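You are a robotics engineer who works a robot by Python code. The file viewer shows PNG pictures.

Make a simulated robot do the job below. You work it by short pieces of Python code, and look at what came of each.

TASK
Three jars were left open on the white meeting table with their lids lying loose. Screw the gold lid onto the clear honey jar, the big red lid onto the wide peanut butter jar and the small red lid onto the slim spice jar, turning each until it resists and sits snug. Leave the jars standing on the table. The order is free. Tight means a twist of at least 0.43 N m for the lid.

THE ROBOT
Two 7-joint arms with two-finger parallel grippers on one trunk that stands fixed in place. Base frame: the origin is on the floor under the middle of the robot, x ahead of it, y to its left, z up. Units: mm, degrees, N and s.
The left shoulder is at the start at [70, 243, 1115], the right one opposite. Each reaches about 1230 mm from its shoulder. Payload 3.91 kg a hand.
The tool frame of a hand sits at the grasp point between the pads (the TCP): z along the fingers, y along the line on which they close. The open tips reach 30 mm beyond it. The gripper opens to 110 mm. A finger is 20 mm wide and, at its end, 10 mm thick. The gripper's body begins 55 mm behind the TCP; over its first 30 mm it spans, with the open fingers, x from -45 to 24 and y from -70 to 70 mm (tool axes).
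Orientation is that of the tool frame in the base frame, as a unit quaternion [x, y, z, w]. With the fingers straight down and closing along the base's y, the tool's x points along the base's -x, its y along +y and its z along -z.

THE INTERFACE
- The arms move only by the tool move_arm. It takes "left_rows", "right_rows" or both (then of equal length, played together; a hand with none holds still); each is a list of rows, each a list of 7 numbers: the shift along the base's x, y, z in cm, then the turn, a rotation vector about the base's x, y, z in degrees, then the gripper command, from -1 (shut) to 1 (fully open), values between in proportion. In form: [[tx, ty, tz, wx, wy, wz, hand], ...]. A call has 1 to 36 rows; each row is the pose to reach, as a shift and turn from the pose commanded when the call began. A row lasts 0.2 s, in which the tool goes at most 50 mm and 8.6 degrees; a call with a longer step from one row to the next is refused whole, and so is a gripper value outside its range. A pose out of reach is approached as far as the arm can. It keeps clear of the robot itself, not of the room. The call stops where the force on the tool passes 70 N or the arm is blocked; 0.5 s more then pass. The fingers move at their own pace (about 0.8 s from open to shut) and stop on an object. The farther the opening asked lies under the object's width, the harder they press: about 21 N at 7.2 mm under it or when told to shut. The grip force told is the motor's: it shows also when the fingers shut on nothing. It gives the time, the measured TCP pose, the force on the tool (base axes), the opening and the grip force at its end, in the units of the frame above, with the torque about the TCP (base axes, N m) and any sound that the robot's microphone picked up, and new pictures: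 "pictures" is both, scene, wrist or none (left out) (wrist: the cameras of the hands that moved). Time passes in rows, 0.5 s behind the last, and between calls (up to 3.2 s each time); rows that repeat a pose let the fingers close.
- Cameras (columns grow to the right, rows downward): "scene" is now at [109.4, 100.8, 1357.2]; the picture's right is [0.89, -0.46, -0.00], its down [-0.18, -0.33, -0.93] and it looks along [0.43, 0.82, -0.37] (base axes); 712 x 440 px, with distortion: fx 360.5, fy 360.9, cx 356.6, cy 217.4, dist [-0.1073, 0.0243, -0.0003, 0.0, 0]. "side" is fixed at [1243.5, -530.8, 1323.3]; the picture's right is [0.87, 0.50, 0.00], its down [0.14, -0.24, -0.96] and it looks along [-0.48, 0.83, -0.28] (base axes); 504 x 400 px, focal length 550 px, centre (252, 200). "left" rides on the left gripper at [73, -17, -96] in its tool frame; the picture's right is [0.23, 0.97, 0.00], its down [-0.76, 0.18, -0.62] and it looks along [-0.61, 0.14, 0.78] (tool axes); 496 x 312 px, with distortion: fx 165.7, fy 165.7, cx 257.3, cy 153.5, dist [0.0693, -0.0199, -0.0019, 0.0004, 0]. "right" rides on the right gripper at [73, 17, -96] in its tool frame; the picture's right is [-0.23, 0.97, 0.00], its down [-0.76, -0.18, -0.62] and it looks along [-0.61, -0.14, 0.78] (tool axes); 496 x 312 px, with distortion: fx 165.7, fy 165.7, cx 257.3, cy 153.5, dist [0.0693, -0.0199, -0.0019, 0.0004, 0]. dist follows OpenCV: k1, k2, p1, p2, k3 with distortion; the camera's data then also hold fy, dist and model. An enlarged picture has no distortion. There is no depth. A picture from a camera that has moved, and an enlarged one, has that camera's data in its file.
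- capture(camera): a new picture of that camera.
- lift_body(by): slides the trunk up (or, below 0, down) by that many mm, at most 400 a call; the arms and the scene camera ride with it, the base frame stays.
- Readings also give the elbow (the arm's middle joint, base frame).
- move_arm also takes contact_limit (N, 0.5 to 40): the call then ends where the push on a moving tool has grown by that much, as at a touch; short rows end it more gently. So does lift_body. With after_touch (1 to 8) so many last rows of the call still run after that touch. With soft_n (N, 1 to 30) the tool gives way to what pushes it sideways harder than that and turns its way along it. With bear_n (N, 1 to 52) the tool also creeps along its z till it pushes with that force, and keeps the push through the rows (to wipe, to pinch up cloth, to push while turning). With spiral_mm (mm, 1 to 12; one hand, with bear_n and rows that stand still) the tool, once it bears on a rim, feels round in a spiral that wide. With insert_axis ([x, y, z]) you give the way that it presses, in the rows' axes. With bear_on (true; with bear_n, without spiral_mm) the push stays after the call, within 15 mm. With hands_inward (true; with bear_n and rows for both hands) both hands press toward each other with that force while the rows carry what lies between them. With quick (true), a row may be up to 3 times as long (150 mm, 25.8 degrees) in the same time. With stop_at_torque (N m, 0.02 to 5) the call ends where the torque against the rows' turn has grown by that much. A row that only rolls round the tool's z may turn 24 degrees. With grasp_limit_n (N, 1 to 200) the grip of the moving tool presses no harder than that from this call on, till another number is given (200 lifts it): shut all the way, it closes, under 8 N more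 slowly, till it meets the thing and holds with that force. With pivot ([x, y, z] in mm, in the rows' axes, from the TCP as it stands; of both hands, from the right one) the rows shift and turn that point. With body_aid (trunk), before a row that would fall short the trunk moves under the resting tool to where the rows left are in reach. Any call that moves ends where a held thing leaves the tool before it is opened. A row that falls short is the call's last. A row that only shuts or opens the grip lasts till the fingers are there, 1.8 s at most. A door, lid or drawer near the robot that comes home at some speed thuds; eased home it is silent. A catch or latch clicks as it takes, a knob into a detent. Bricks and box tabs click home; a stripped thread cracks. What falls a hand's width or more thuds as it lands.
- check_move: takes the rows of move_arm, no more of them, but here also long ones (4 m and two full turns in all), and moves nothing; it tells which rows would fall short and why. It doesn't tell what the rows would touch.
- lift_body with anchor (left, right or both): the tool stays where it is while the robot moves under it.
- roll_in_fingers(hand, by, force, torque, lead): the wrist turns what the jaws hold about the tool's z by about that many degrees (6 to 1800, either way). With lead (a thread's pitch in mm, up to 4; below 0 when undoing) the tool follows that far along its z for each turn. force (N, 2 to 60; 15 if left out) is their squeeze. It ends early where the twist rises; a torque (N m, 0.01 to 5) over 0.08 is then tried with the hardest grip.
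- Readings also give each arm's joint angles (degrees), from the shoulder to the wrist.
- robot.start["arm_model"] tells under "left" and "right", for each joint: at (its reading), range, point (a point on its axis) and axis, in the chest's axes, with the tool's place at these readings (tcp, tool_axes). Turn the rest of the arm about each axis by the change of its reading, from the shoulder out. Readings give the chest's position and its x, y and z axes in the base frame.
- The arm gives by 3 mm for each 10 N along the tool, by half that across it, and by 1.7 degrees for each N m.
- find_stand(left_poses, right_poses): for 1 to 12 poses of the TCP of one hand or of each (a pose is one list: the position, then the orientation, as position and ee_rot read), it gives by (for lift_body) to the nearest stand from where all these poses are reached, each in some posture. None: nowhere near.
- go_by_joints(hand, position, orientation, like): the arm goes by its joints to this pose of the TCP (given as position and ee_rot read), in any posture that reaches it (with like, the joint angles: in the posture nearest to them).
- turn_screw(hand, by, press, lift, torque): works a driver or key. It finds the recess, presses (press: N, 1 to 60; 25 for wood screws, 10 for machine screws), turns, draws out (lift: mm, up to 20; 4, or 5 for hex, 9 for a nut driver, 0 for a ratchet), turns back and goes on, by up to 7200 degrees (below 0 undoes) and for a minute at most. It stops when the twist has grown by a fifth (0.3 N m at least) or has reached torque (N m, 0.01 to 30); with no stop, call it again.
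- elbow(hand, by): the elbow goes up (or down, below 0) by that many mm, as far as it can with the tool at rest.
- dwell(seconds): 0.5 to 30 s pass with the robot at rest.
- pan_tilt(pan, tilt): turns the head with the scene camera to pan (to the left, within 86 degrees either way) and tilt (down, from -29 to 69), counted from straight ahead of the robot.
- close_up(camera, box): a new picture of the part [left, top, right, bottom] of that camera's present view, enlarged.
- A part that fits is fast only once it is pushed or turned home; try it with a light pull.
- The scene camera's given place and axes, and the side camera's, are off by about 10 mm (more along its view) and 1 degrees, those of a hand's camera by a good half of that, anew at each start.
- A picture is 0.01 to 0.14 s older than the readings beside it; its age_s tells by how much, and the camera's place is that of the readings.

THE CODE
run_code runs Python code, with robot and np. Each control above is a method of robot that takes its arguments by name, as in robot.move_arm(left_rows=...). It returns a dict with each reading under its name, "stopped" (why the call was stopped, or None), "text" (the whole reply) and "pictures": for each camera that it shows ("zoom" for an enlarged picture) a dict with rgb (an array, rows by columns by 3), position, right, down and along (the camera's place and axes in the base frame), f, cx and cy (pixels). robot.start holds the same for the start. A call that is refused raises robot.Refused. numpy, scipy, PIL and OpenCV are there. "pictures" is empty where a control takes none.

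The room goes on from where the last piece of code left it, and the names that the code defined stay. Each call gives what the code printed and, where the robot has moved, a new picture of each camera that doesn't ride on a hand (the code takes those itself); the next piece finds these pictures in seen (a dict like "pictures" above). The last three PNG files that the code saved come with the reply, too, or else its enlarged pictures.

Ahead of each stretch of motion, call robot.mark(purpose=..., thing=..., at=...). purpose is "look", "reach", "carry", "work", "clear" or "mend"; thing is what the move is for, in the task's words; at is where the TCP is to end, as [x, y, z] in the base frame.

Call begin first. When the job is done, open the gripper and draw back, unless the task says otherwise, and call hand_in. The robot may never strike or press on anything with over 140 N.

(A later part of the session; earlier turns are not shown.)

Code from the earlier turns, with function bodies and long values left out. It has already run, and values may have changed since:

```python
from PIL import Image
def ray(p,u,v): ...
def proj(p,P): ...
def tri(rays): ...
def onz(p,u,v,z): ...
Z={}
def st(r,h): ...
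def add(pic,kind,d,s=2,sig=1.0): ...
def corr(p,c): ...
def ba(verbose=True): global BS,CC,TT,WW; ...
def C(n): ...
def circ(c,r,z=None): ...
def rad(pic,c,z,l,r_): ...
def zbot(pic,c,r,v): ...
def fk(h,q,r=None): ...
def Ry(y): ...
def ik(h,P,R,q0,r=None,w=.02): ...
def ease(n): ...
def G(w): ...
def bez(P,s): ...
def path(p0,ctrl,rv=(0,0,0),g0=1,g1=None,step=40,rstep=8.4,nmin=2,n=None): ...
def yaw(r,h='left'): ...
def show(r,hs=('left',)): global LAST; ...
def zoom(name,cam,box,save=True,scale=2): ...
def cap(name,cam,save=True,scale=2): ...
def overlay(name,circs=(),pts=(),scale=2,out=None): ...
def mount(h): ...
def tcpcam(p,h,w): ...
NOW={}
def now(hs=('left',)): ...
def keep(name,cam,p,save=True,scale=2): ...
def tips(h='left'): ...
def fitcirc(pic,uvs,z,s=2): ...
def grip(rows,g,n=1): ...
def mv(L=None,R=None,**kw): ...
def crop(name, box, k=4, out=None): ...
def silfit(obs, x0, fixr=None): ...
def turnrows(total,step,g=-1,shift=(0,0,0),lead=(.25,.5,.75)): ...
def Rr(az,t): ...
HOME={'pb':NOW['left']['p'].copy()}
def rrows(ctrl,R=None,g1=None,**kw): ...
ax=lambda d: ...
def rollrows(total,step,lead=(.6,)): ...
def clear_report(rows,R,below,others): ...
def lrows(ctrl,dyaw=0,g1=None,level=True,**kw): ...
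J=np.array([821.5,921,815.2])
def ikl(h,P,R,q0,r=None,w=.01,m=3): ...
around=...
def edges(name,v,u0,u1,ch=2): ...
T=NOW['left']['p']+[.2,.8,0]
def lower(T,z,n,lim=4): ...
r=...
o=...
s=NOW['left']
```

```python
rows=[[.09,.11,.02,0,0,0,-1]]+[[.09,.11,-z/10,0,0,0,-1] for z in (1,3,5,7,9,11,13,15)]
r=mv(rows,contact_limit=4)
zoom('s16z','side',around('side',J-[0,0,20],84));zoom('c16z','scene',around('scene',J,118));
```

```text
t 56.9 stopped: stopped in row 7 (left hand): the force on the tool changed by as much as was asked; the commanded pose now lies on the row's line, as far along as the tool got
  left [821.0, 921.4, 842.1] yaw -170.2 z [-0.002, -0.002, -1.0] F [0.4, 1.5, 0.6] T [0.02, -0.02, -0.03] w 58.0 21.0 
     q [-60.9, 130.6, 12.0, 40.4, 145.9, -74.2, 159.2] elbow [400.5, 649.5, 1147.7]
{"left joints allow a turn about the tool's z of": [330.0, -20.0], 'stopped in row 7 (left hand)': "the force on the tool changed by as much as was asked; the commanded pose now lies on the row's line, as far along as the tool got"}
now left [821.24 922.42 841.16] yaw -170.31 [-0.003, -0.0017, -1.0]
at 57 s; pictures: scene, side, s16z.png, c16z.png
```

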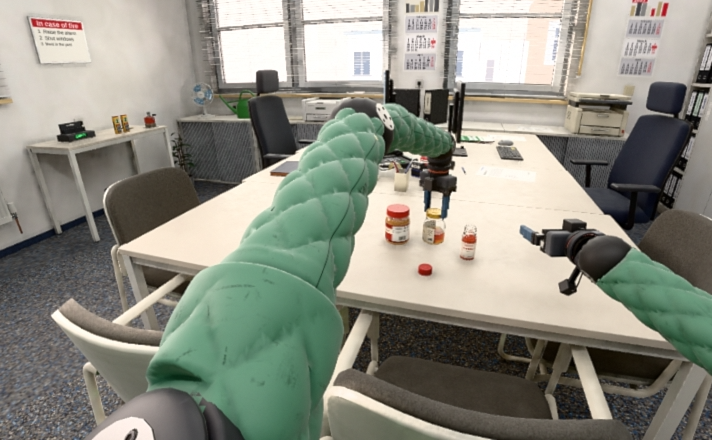

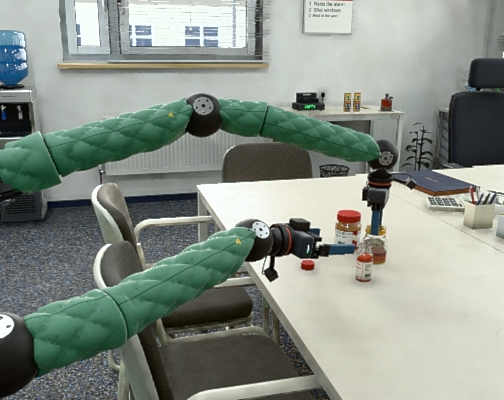

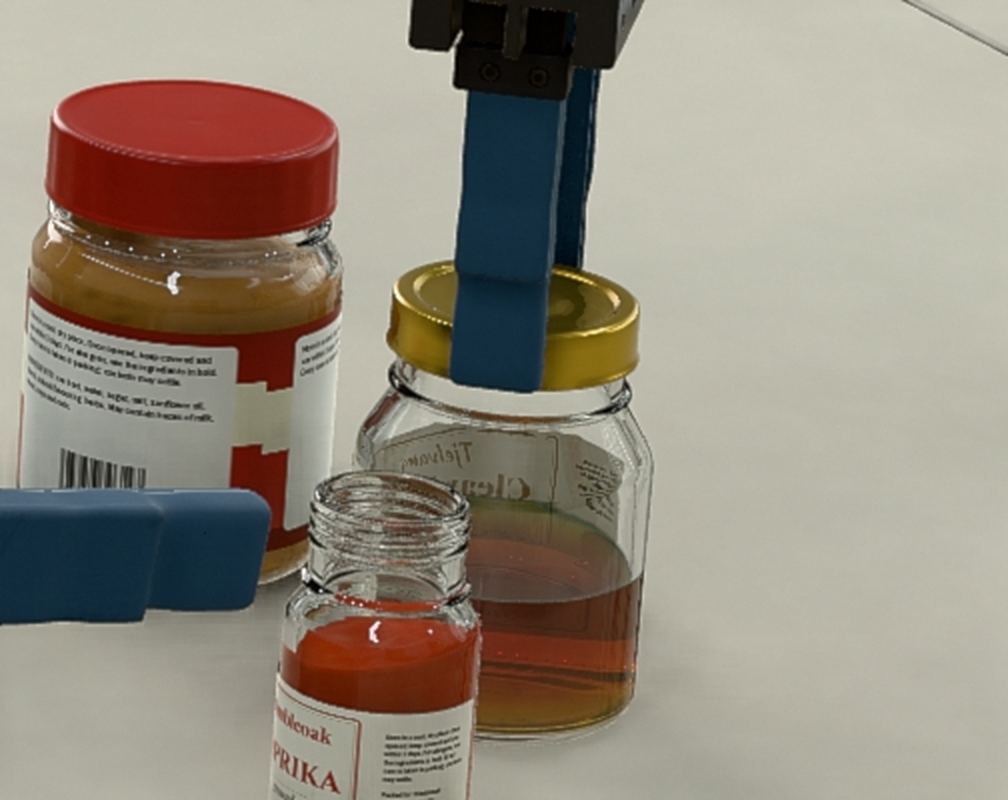

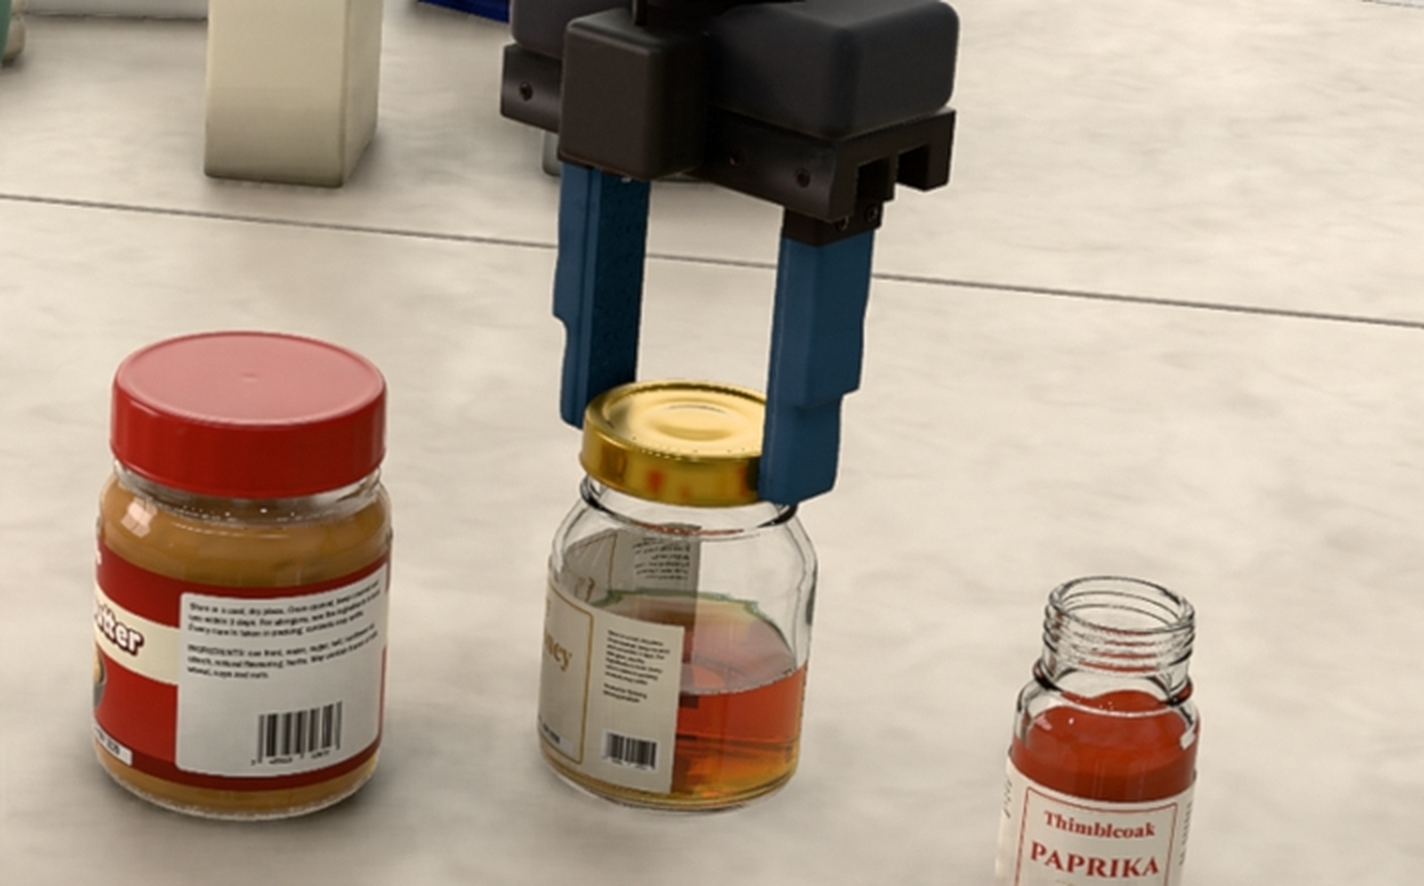

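```python
robot.mark(purpose='work',thing='gold lid',at=[821.2,922.4,838])
r=mv(turnrows(-255,20),bear_n=13,stop_at_torque=0.11)
zoom('s17z','side',around('side',J-[0,0,20],84));zoom('c17z','scene',around('scene',J,118));
```

```text
t 61.7 stopped: stopped in row 15 (left hand): the torque grew by the amount asked; the commanded pose is now the measured one
  left [824.6, 920.8, 837.9] yaw -63.8 z [0.0, 0.0, -1.0] F [-1.6, -0.2, 2.8] T [-0.01, 0.07, -0.01] w 58.0 20.4 
     q [-63.8, 126.9, 25.7, 39.8, 133.5, -76.9, -91.0] elbow [389.3, 666.3, 1123.6]
{"left joints allow a turn about the tool's z of": [80.0, -270.0], 'stopped in row 15 (left hand)': 'the torque grew by the amount asked; the commanded pose is now the measured one'}
now left [823.81 920.91 838.74] yaw -63.93 [-0.0013, -0.0017, -1.0]
at 62 s; pictures: scene, side, s17z.png, c17z.png
```

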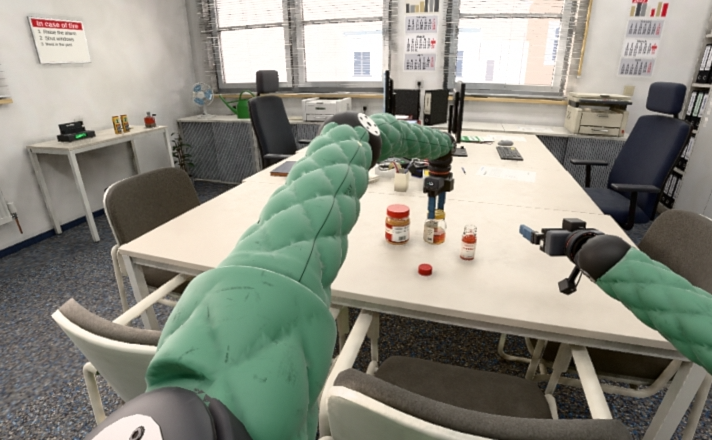

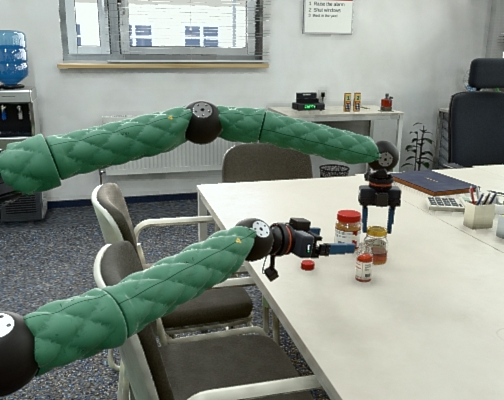

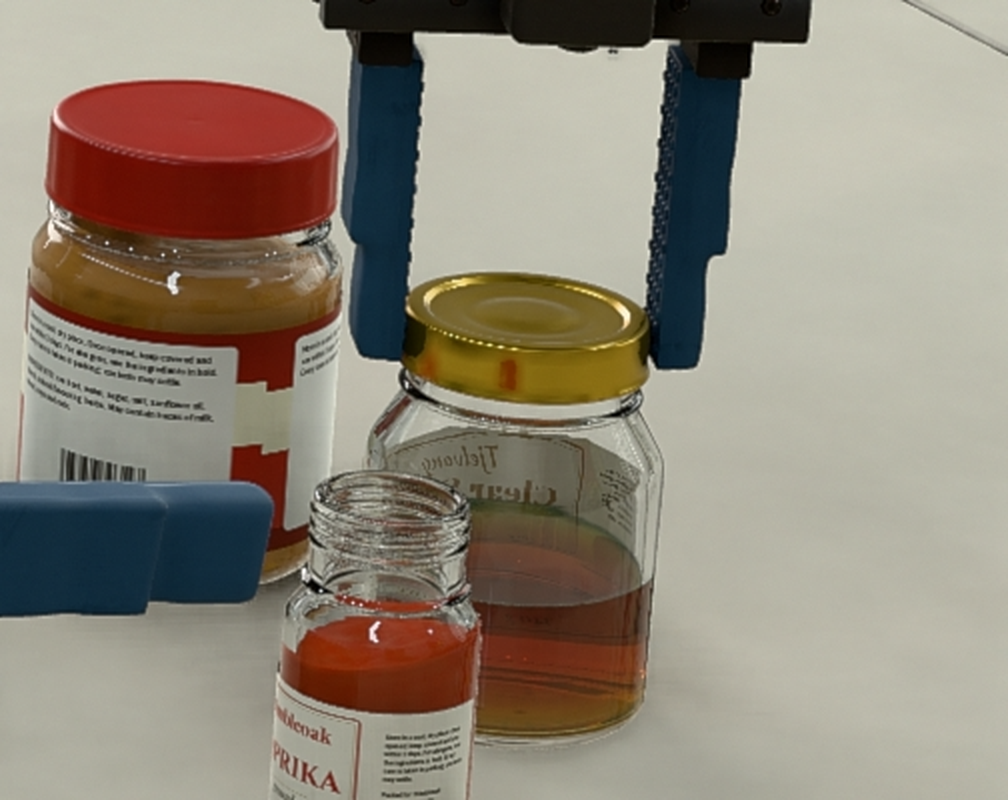

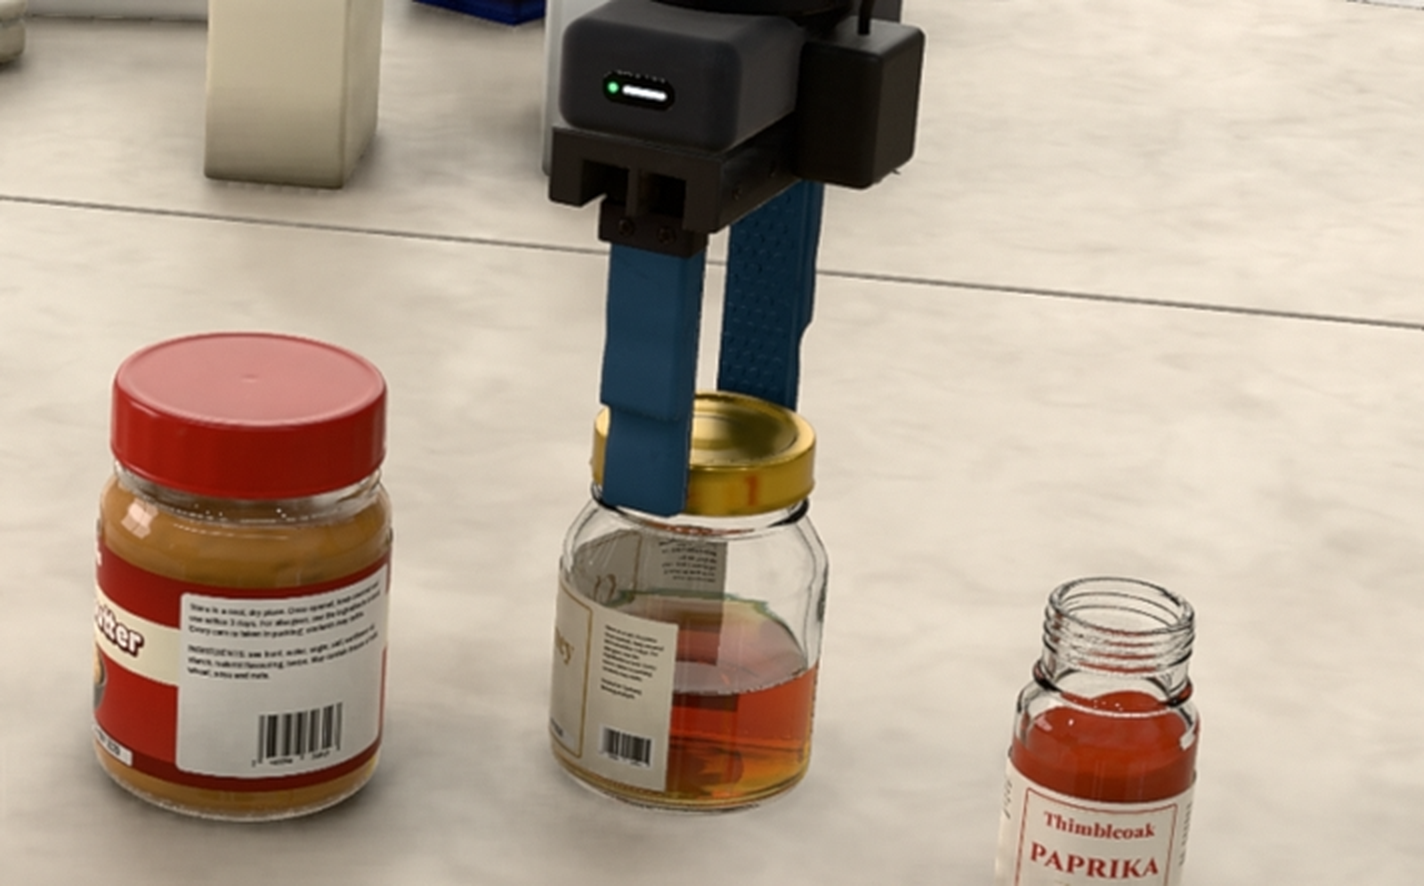

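```python
now(('right',));HOME['honey']=NOW['left']['p'].copy()
sr=NOW['right'];Gp=sr['p']+14*sr['R'][:,2];hd=sr['R'][:,2]*[1,1,0];hd/=np.linalg.norm(hd)
p=NOW['left']['p'];E=Gp+[0,0,118.5-34]
Lw=lrows([p+[0,-5,200],[850,850,1010],E+170*hd,E],dyaw=0,step=38,level=.5)
clear_report(Lw,35,118.5,{'pb':40,'spice':22});print(robot.check_move(left_rows=Lw)['text'])
```

```text
now right [827.03 525.91 913.91] yaw 63.46 [0.4895, 0.8535, -0.1787]
[823.84 920.63 847.83] bottom 729 fingers 303 {'pb': 49, 'spice': 80}
[824.02 919.7  865.98] bottom 747 fingers 302 {'pb': 50, 'spice': 79}
[824.79 917.08 893.1 ] bottom 775 fingers 300 {'pb': 52, 'spice': 76}
[827.21 909.96 928.63] bottom 810 fingers 293 {'pb': 58, 'spice': 69}
[832.34 895.49 961.42] bottom 843 fingers 280 {'pb': 70, 'spice': 54}
[840.92 870.29 985.74] bottom 867 fingers 256 {'pb': 93, 'spice': 29}
[850.82 837.73 998.09] bottom 880 fingers 227 {'pb': 123, 'spice': -2}
[ 859.63  802.79 1002.62] bottom 884 fingers 196 {'pb': 155, 'spice': -28}
[ 866.48  767.11 1003.36] bottom 885 fingers 165 {'pb': 188, 'spice': -22}
[ 870.92  731.05 1002.39] bottom 884 fingers 135 {'pb': 220, 'spice': 7}
[ 872.54  694.78 1000.74] bottom 882 fingers 105 {'pb': 253, 'spice': 40}
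[870.92 658.51 999.01] bottom 881 fingers 76 {'pb': 284, 'spice': 74}
[865.59 622.6  997.52] bottom 879 fingers 49 {'pb': 315, 'spice': 108}
[856.15 587.53 996.48] bottom 878 fingers 28 {'pb': 344, 'spice': 141}
[846.24 562.15 996.05] bottom 878 fingers 20 {'pb': 365, 'spice': 166}
[838.26 545.82 995.92] bottom 877 fingers 20 {'pb': 379, 'spice': 182}
[833.88 537.86 995.9 ] bottom 877 fingers 20 {'pb': 385, 'spice': 190}
every row is in reach
at 62 s; pictures: scene, side
```

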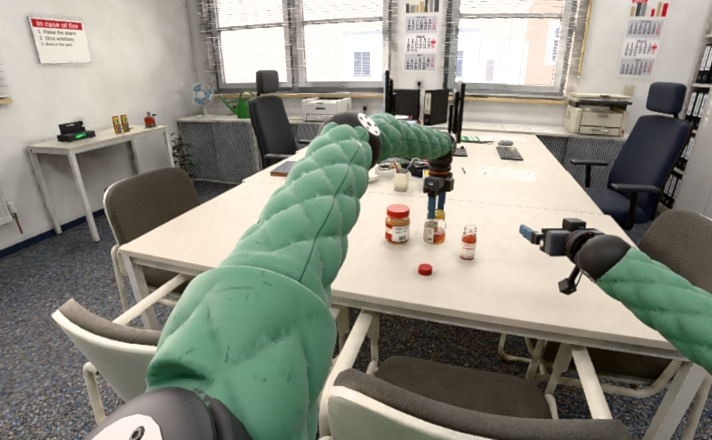

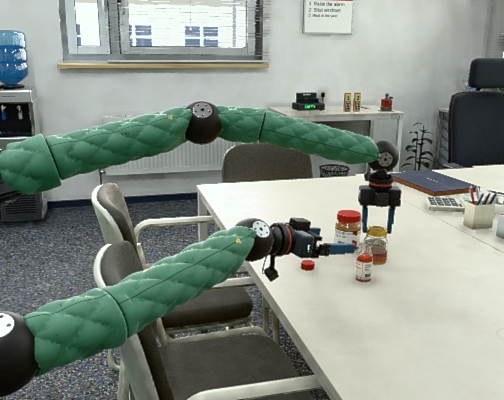

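```python
robot.mark(purpose='carry',thing='honey jar',at=E.tolist())
r=mv(Lw);now(('right',))
s=NOW['left'];ax=lambda d:s['p']+s['R'][:,2]*d
sr=NOW['right'];print('in right tool',sr['R'].T@(ax(84)-sr['p']))
zoom('r18z','right',[130,50,390,214],save=False);overlay('r18z',[circ(ax(60),34.8),circ(ax(84),34.8),circ(ax(110),34.8)],tips('right'))
zoom('s18z','side',[280,185,385,268]);
```

```text
t 65.4 stopped: None
  left [833.5, 539.0, 995.1] yaw -63.6 z [0.001, 0.002, -1.0] F [-0.2, -0.4, -3.5] T [-0.02, -0.01, 0.02] w 58.0 21.3 
     q [-37.7, 135.0, 25.5, 83.3, 127.0, -75.3, -50.4] elbow [336.0, 612.1, 1296.1]
{"left joints allow a turn about the tool's z of": [120.0, -230.0]}
now left [833.11 538.43 994.15] yaw -63.77 [0.0033, 0.0002, -1.0]
now right [827.24 525.78 913.83] yaw 63.46 [0.4897, 0.8534, -0.1785]
in right tool [ 1.1   0.98 14.48]
at 65 s; pictures: scene, side, r18z.png, s18z.png
```

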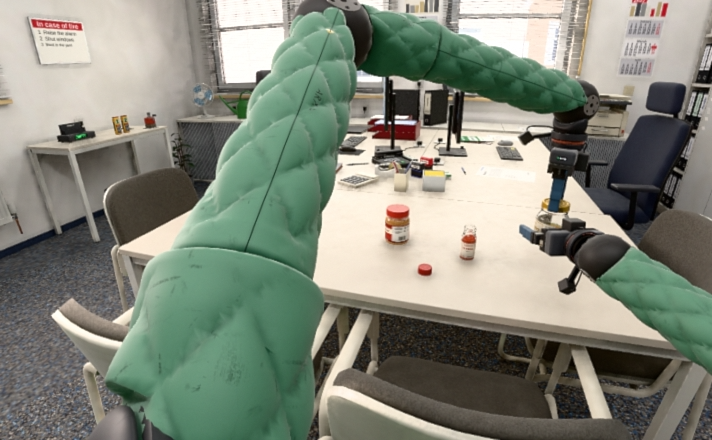

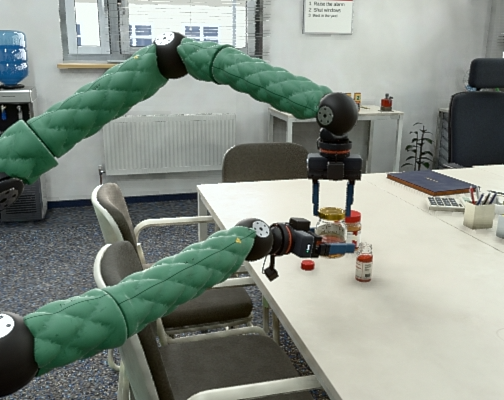

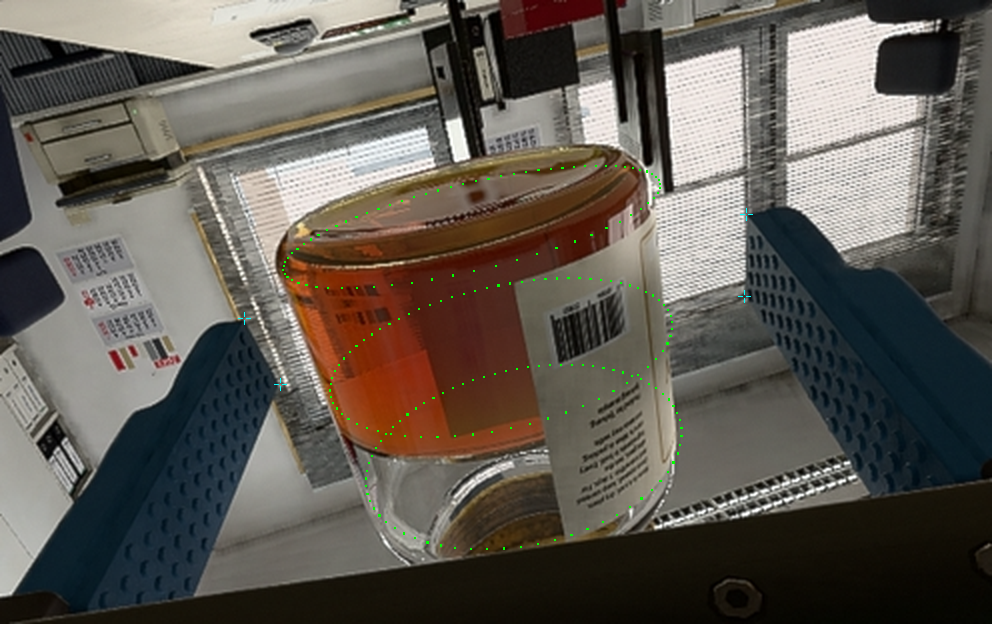

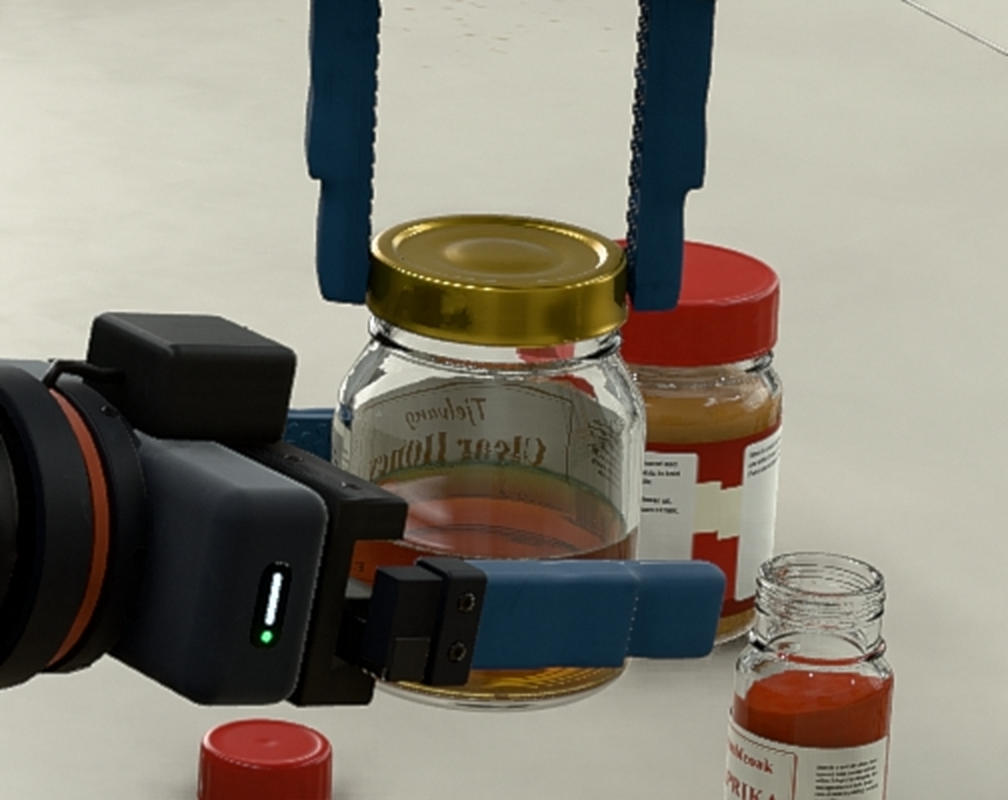

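```python
robot.mark(purpose='reach',thing='honey jar',at=NOW['right']['p'].tolist())
r=mv(None,[[0,0,0,0,0,0,-1]]);show(r,('left',));now(('left',));cap('r19','right')
if 62<r['right_width']<73:
    robot.mark(purpose='work',thing='gold lid',at=NOW['left']['p'].tolist())
    r=mv(rollrows(7.5,1.5,lead=()),stop_at_torque=0.8);show(r,('right',));now(('right',))
zoom('s20z','side',[280,185,385,268]);cap('r20','right');
```

```text
t 66.9 stopped: None
  right [826.0, 525.4, 912.5] yaw 62.9 z [0.491, 0.852, -0.179] F [0.2, 0.0, -0.1] T [0.02, 0.0, 0.01] w 68.3 20.6 
     q [78.3, -9.1, -80.3, 71.3, 27.6, -24.9, 47.2] elbow [589.4, -120.2, 903.8]
{'left_mean force': [-0.1, 0.13, -3.2], 'right_mean force': [0.28, -0.13, 0.04], "right joints allow a turn about the tool's z of": [80.0, -180.0]}
now right [826.07 524.8  913.14] yaw 63.33 [0.4903, 0.8527, -0.1802]
t 66.9 stopped: None
  left [833.9, 539.7, 994.9] yaw -63.6 z [0.0, 0.0, -1.0] F [-0.6, -0.4, -2.9] T [0.0, 0.04, -0.01] w 58.0 20.9 
     q [-37.7, 135.0, 25.5, 83.3, 127.0, -75.4, -50.5] elbow [336.0, 612.1, 1296.1]
{'left_mean force': [-0.1, 0.13, -3.2], 'right_mean force': [0.28, -0.13, 0.04], "right joints allow a turn about the tool's z of": [80.0, -180.0]}
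now left [832.47 538.65 995.26] yaw -63.84 [0.0005, 0.0011, -1.0]
t 68.2 stopped: None
  left [834.2, 539.5, 995.2] yaw -70.6 z [0.005, 0.004, -1.0] F [0.6, 1.4, -2.1] T [0.07, -0.14, 0.32] w 58.0 21.0 
     q [-38.2, 134.3, 26.8, 83.3, 125.9, -75.9, -56.8] elbow [335.6, 618.7, 1292.4]
{"left joints allow a turn about the tool's z of": [120.0, -240.0]}
now left [834.72 538.13 996.2 ] yaw -70.70 [0.0049, 0.0015, -1.0]
t 68.2 stopped: None
  right [825.9, 525.3, 912.9] yaw 61.5 z [0.498, 0.848, -0.182] F [-1.0, -1.6, -0.6] T [-0.02, 0.09, -0.31] w 68.3 21.4 
     q [78.0, -9.2, -79.8, 71.4, 26.8, -25.7, 47.6] elbow [588.3, -117.3, 901.1]
{"left joints allow a turn about the tool's z of": [120.0, -240.0]}
now right [826.56 525.46 913.08] yaw 62.29 [0.4984, 0.8481, -0.1796]
at 68 s; pictures: scene, side, r19.png, s20z.png, r20.png
```

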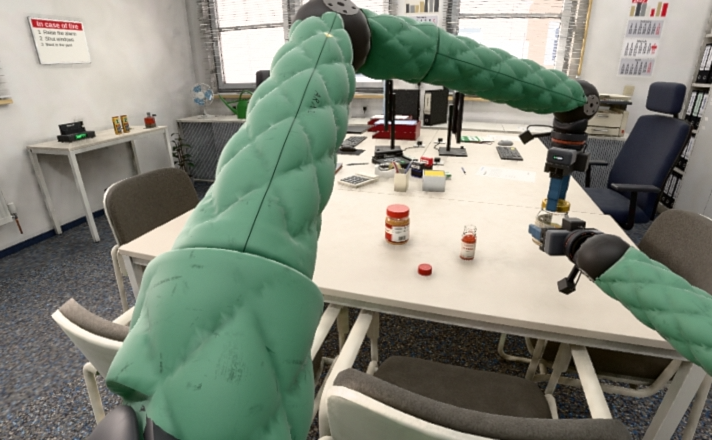

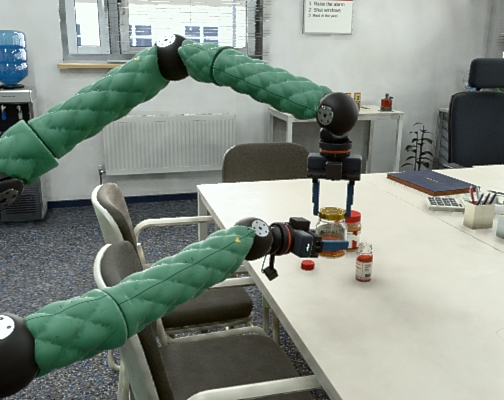

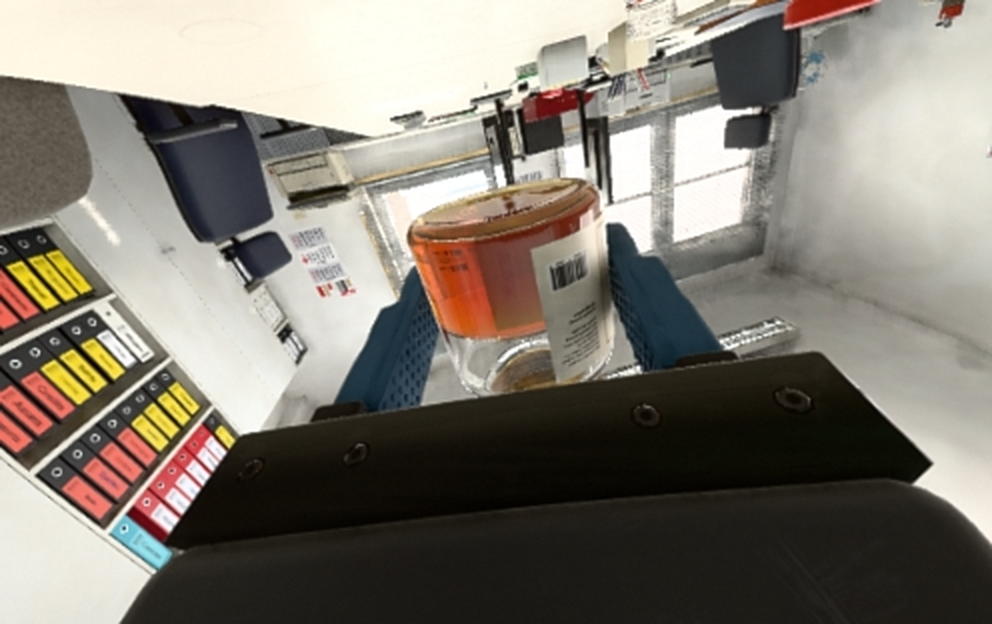

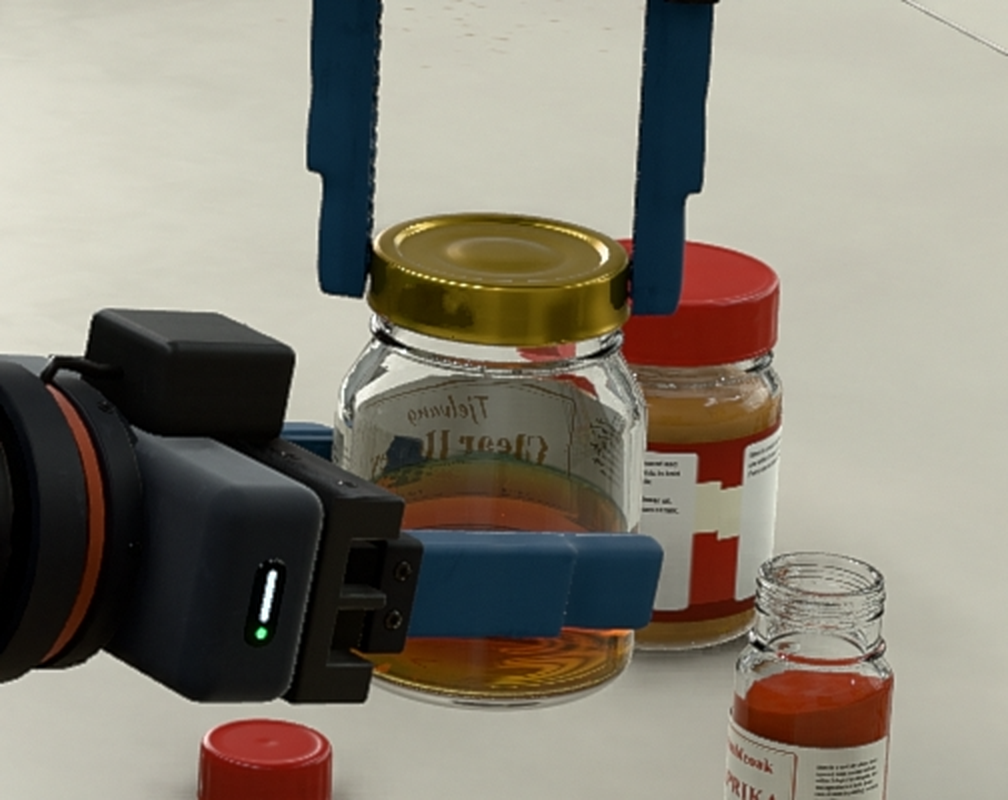

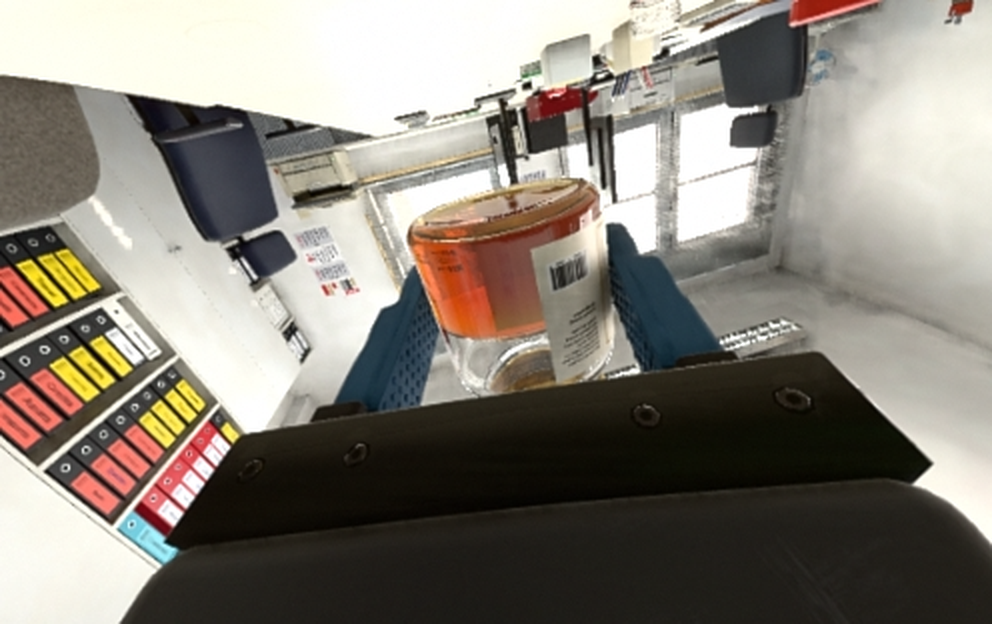

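```python
zoom('l20z','left',[170,60,340,167],save=False)
r=mv(rollrows(7.5,1.5,lead=()),stop_at_torque=0.42);show(r,('right',));now(('right',))
cap('r21','right');zoom('l21z','left',[170,60,340,167],save=False)
Image.fromarray(np.hstack([Z['l20z']['rgb'],Z['l21z']['rgb']])).save('cmp.png')
```

```text
t 69.4 stopped: None
  left [833.5, 538.9, 993.7] yaw -77.8 z [0.009, 0.005, -1.0] F [1.4, 0.2, -2.0] T [-0.07, -0.16, 0.53] w 58.0 21.3 
     q [-38.6, 133.6, 28.1, 83.4, 124.8, -76.4, -63.4] elbow [338.6, 621.7, 1286.3]
{"left joints allow a turn about the tool's z of": [110.0, -240.0]}
now left [834.01 538.32 994.7 ] yaw -77.75 [0.0077, 0.0022, -1.0]
t 69.4 stopped: None
  right [826.2, 525.3, 913.1] yaw 61.0 z [0.502, 0.846, -0.181] F [-0.5, 0.7, 0.6] T [0.03, 0.1, -0.48] w 68.3 20.9 
     q [77.8, -9.2, -79.5, 71.5, 26.4, -26.0, 47.8] elbow [585.0, -121.7, 901.5]
{"left joints allow a turn about the tool's z of": [110.0, -240.0]}
now right [826.82 525.01 912.41] yaw 61.20 [0.502, 0.8458, -0.1807]
at 69 s; pictures: scene, side, r21.png, cmp.png
```

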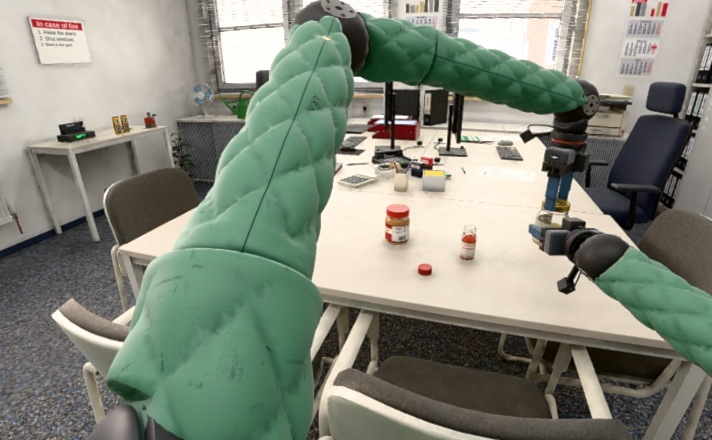

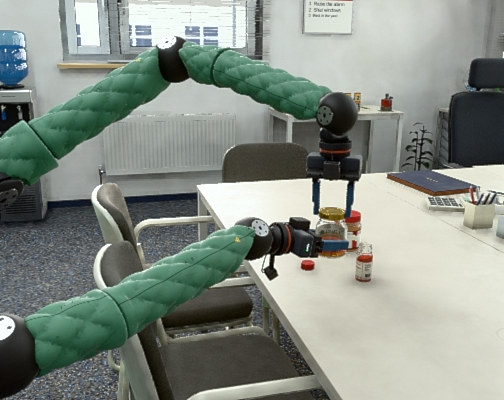

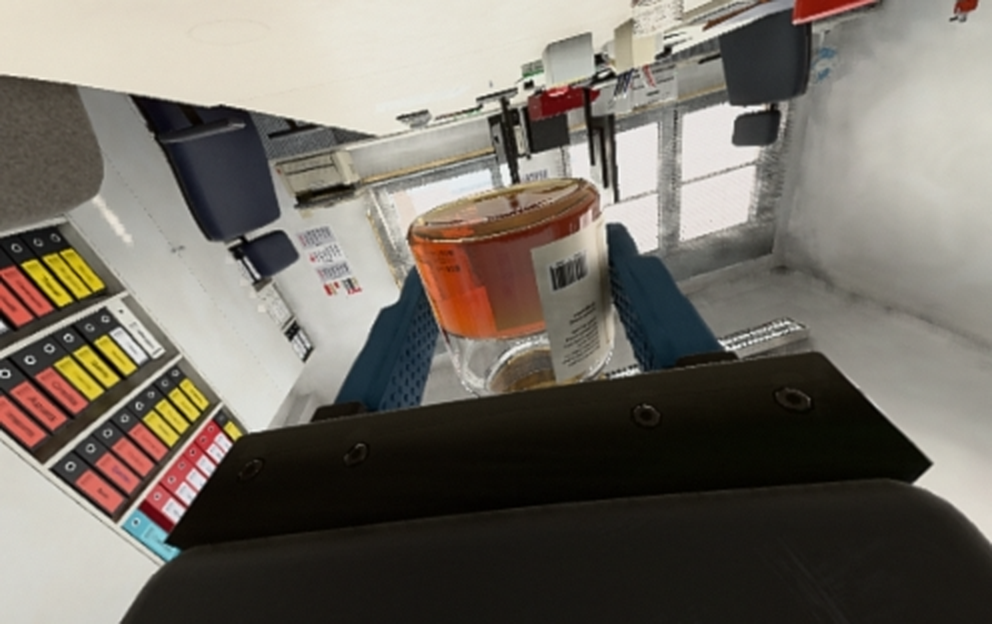

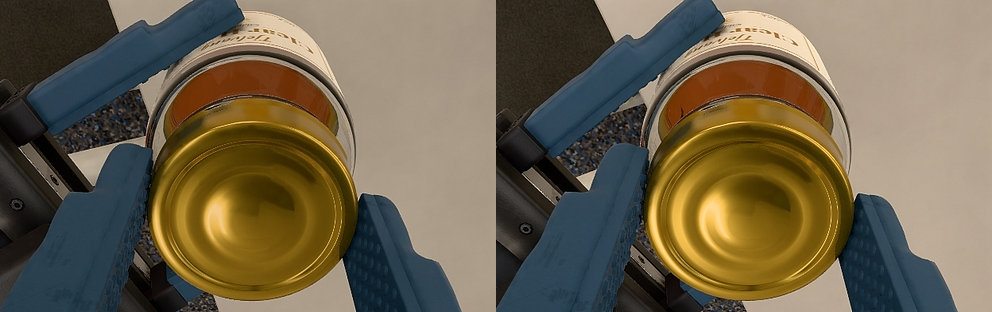

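```python
r=mv(rollrows(5,1.25,lead=()),stop_at_torque=0.35);show(r,('right',));now(('right',))
zoom('s22z','side',[290,185,374,252]);
```

```text
t 70.7 stopped: None
  left [833.7, 538.8, 993.6] yaw -82.6 z [0.007, 0.005, -1.0] F [1.1, -0.4, -2.6] T [0.01, -0.11, 0.57] w 58.0 21.5 
     q [-39.0, 133.2, 29.0, 83.4, 124.1, -76.9, -67.9] elbow [334.7, 626.4, 1285.4]
{"left joints allow a turn about the tool's z of": [100.0, -250.0]}
now left [834.01 540.55 994.37] yaw -82.71 [0.0085, 0.005, -1.0]
t 70.7 stopped: None
  right [827.3, 524.8, 913.3] yaw 60.5 z [0.508, 0.843, -0.178] F [-1.3, -0.8, -0.3] T [0.0, 0.01, -0.61] w 68.3 21.2 
     q [77.6, -9.3, -79.3, 71.5, 25.9, -26.2, 47.9] elbow [588.8, -121.4, 900.0]
{"left joints allow a turn about the tool's z of": [100.0, -250.0]}
now right [827.04 524.84 912.83] yaw 61.34 [0.5053, 0.844, -0.1798]
at 71 s; pictures: scene, side, s22z.png
```

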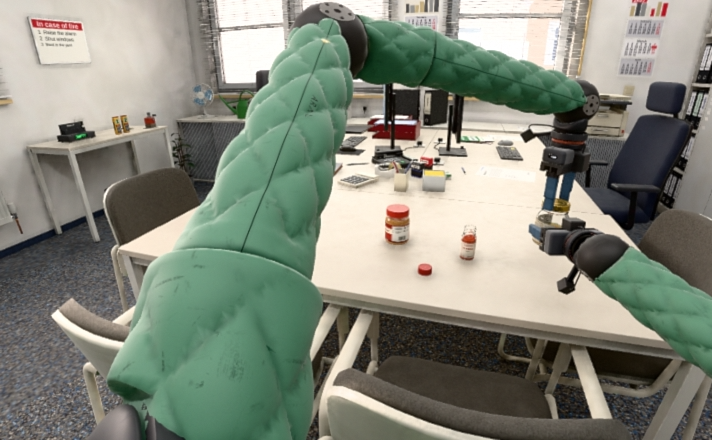

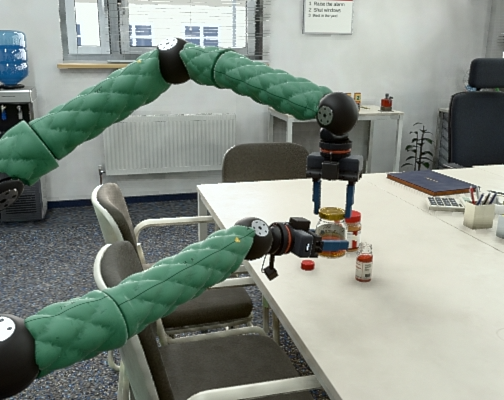

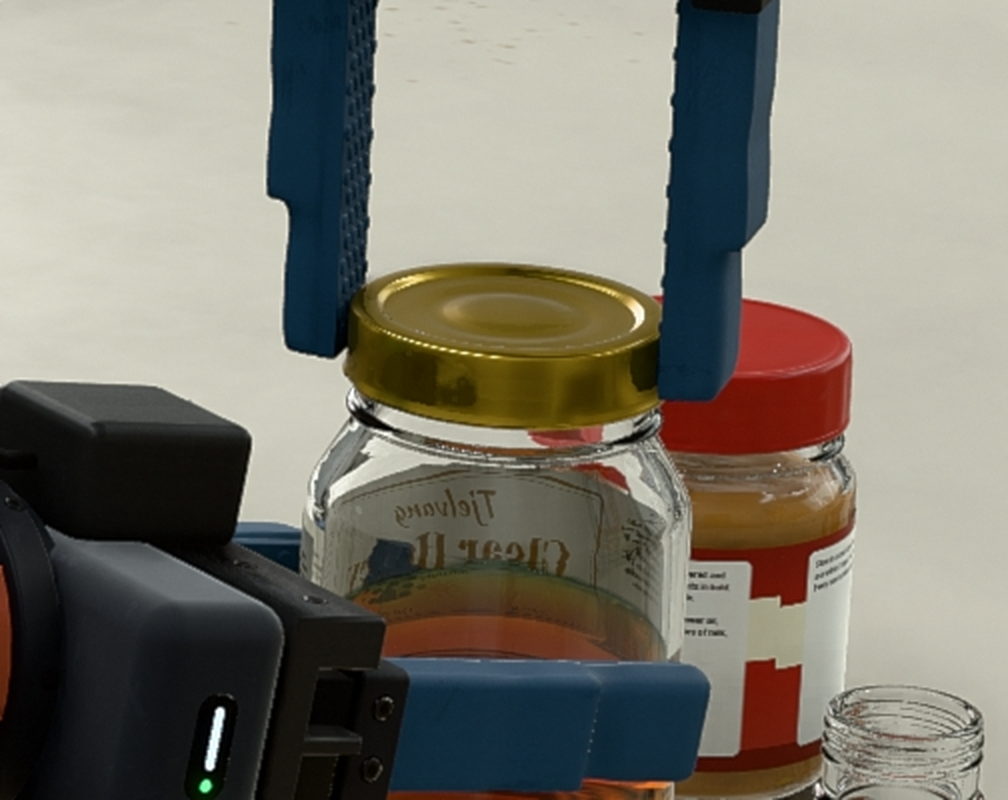

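```python
robot.mark(purpose='clear',thing='honey jar',at=NOW['right']['p'].tolist())
r=mv(None,[[0,0,0,0,0,0,G(100)]]);show(r,('left',));now(('left',))
p=NOW['left']['p'];H=np.array([821.5,921,838.5])
Lw=lrows([p+150*hd,[850,850,1005],[H[0],H[1]-5,1030],[H[0],H[1],849]],dyaw=12,step=38,level=.7)
clear_report(Lw,35,118.5,{'pb':40,'spice':22});c=robot.check_move(left_rows=Lw)['text'];print(c)
if c.startswith('every') and r['left_wrist_force'][2]<-1.5:
    robot.mark(purpose='carry',thing='honey jar',at=H.tolist())
    r=mv(Lw)
    if not r['stopped']:
        d=NOW['left']['p'][2]-833
        r=mv([[0,0,-float(z)/10,0,0,0,-1] for z in np.linspace(0,d,6)[1:]],contact_limit=4)
zoom('s23z','side',around('side',J-[0,0,30],84));
```

```text
t 71.7 stopped: None
  right [826.3, 525.8, 911.4] yaw 62.0 z [0.49, 0.853, -0.181] F [0.1, -0.5, -0.3] T [0.0, 0.01, 0.04] w 99.7 0.0 
     q [78.2, -9.1, -80.1, 71.3, 27.5, -25.0, 47.3] elbow [587.3, -121.8, 907.2]
{'left_mean force': [0.23, 0.1, -3.31], 'right_mean force': [-0.45, -0.04, -0.22], "right joints allow a turn about the tool's z of": [80.0, -180.0]}
now right [826.91 525.95 913.02] yaw 62.47 [0.4916, 0.8522, -0.179]
t 71.7 stopped: None
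  left [833.5, 538.8, 993.4] yaw -83.7 z [0.007, 0.002, -1.0] F [-0.3, -0.3, -3.1] T [0.0, -0.01, 0.02] w 58.0 21.6 
     q [-39.1, 133.1, 29.2, 83.3, 124.1, -77.1, -69.0] elbow [335.8, 622.3, 1279.3]
{'left_mean force': [0.23, 0.1, -3.31], 'right_mean force': [-0.45, -0.04, -0.22], "right joints allow a turn about the tool's z of": [80.0, -180.0]}
now left [833.82 537.42 995.24] yaw -83.73 [0.0061, 0.0001, -1.0]
[838.05 545.18 995.26] bottom 877 fingers 15 {'pb': 379, 'spice': 182}
[845.58 561.15 995.36] bottom 877 fingers 15 {'pb': 366, 'spice': 167}
[854.59 586.06 995.72] bottom 877 fingers 22 {'pb': 345, 'spice': 142}
[862.74 620.41 996.52] bottom 878 fingers 43 {'pb': 316, 'spice': 109}
[867.06 655.44 997.61] bottom 879 fingers 70 {'pb': 285, 'spice': 76}
[868.15 690.73 998.8 ] bottom 880 fingers 99 {'pb': 254, 'spice': 42}
[866.53 726.01 999.82] bottom 881 fingers 129 {'pb': 223, 'spice': 9}
[ 862.61  761.11 1000.2 ] bottom 882 fingers 159 {'pb': 191, 'spice': -22}
[856.7  795.93 999.18] bottom 881 fingers 189 {'pb': 159, 'spice': -34}
[849.1  830.19 995.28] bottom 877 fingers 220 {'pb': 127, 'spice': -10}
[840.26 862.91 985.58] bottom 867 fingers 250 {'pb': 97, 'spice': 21}
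[831.64 890.51 965.71] bottom 847 fingers 276 {'pb': 73, 'spice': 49}
[825.68 907.98 935.83] bottom 817 fingers 293 {'pb': 58, 'spice': 67}
[822.71 916.59 901.76] bottom 783 fingers 301 {'pb': 50, 'spice': 76}
[821.76 919.64 875.46] bottom 757 fingers 304 {'pb': 48, 'spice': 79}
[821.53 920.69 857.83] bottom 739 fingers 305 {'pb': 47, 'spice': 80}
[821.5 921.  849. ] bottom 730 fingers 305 {'pb': 47, 'spice': 80}
every row is in reach
t 75.4 stopped: None
  left [821.6, 921.4, 849.9] yaw -71.8 z [-0.003, -0.0, -1.0] F [0.2, 0.6, -3.5] T [0.02, -0.01, -0.01] w 58.0 21.6 
     q [-62.7, 125.8, 28.2, 40.8, 130.2, -78.2, -97.9] elbow [377.1, 673.5, 1130.1]
{"left joints allow a turn about the tool's z of": [70.0, -280.0]}
now left [821.52 921.28 850.64] yaw -71.88 [-0.0012, -0.0029, -1.0]
t 76.9 stopped: stopped in row 5 (left hand): the force on the tool changed by as much as was asked; the commanded pose now lies on the row's line, as far along as the tool got
  left [822.0, 920.3, 839.1] yaw -71.8 z [-0.004, -0.005, -1.0] F [0.2, 0.2, -3.3] T [-0.02, -0.01, 0.0] w 58.0 20.4 
     q [-62.4, 126.9, 23.8, 41.0, 134.3, -76.5, -98.9] elbow [381.8, 665.8, 1132.5]
{"left joints allow a turn about the tool's z of": [70.0, -280.0], 'stopped in row 5 (left hand)': "the force on the tool changed by as much as was asked; the commanded pose now lies on the row's line, as far along as the tool got"}
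now left [820.89 921.36 838.87] yaw -71.88 [-0.0016, -0.0021, -1.0]
at 77 s; pictures: scene, side, s23z.png
```

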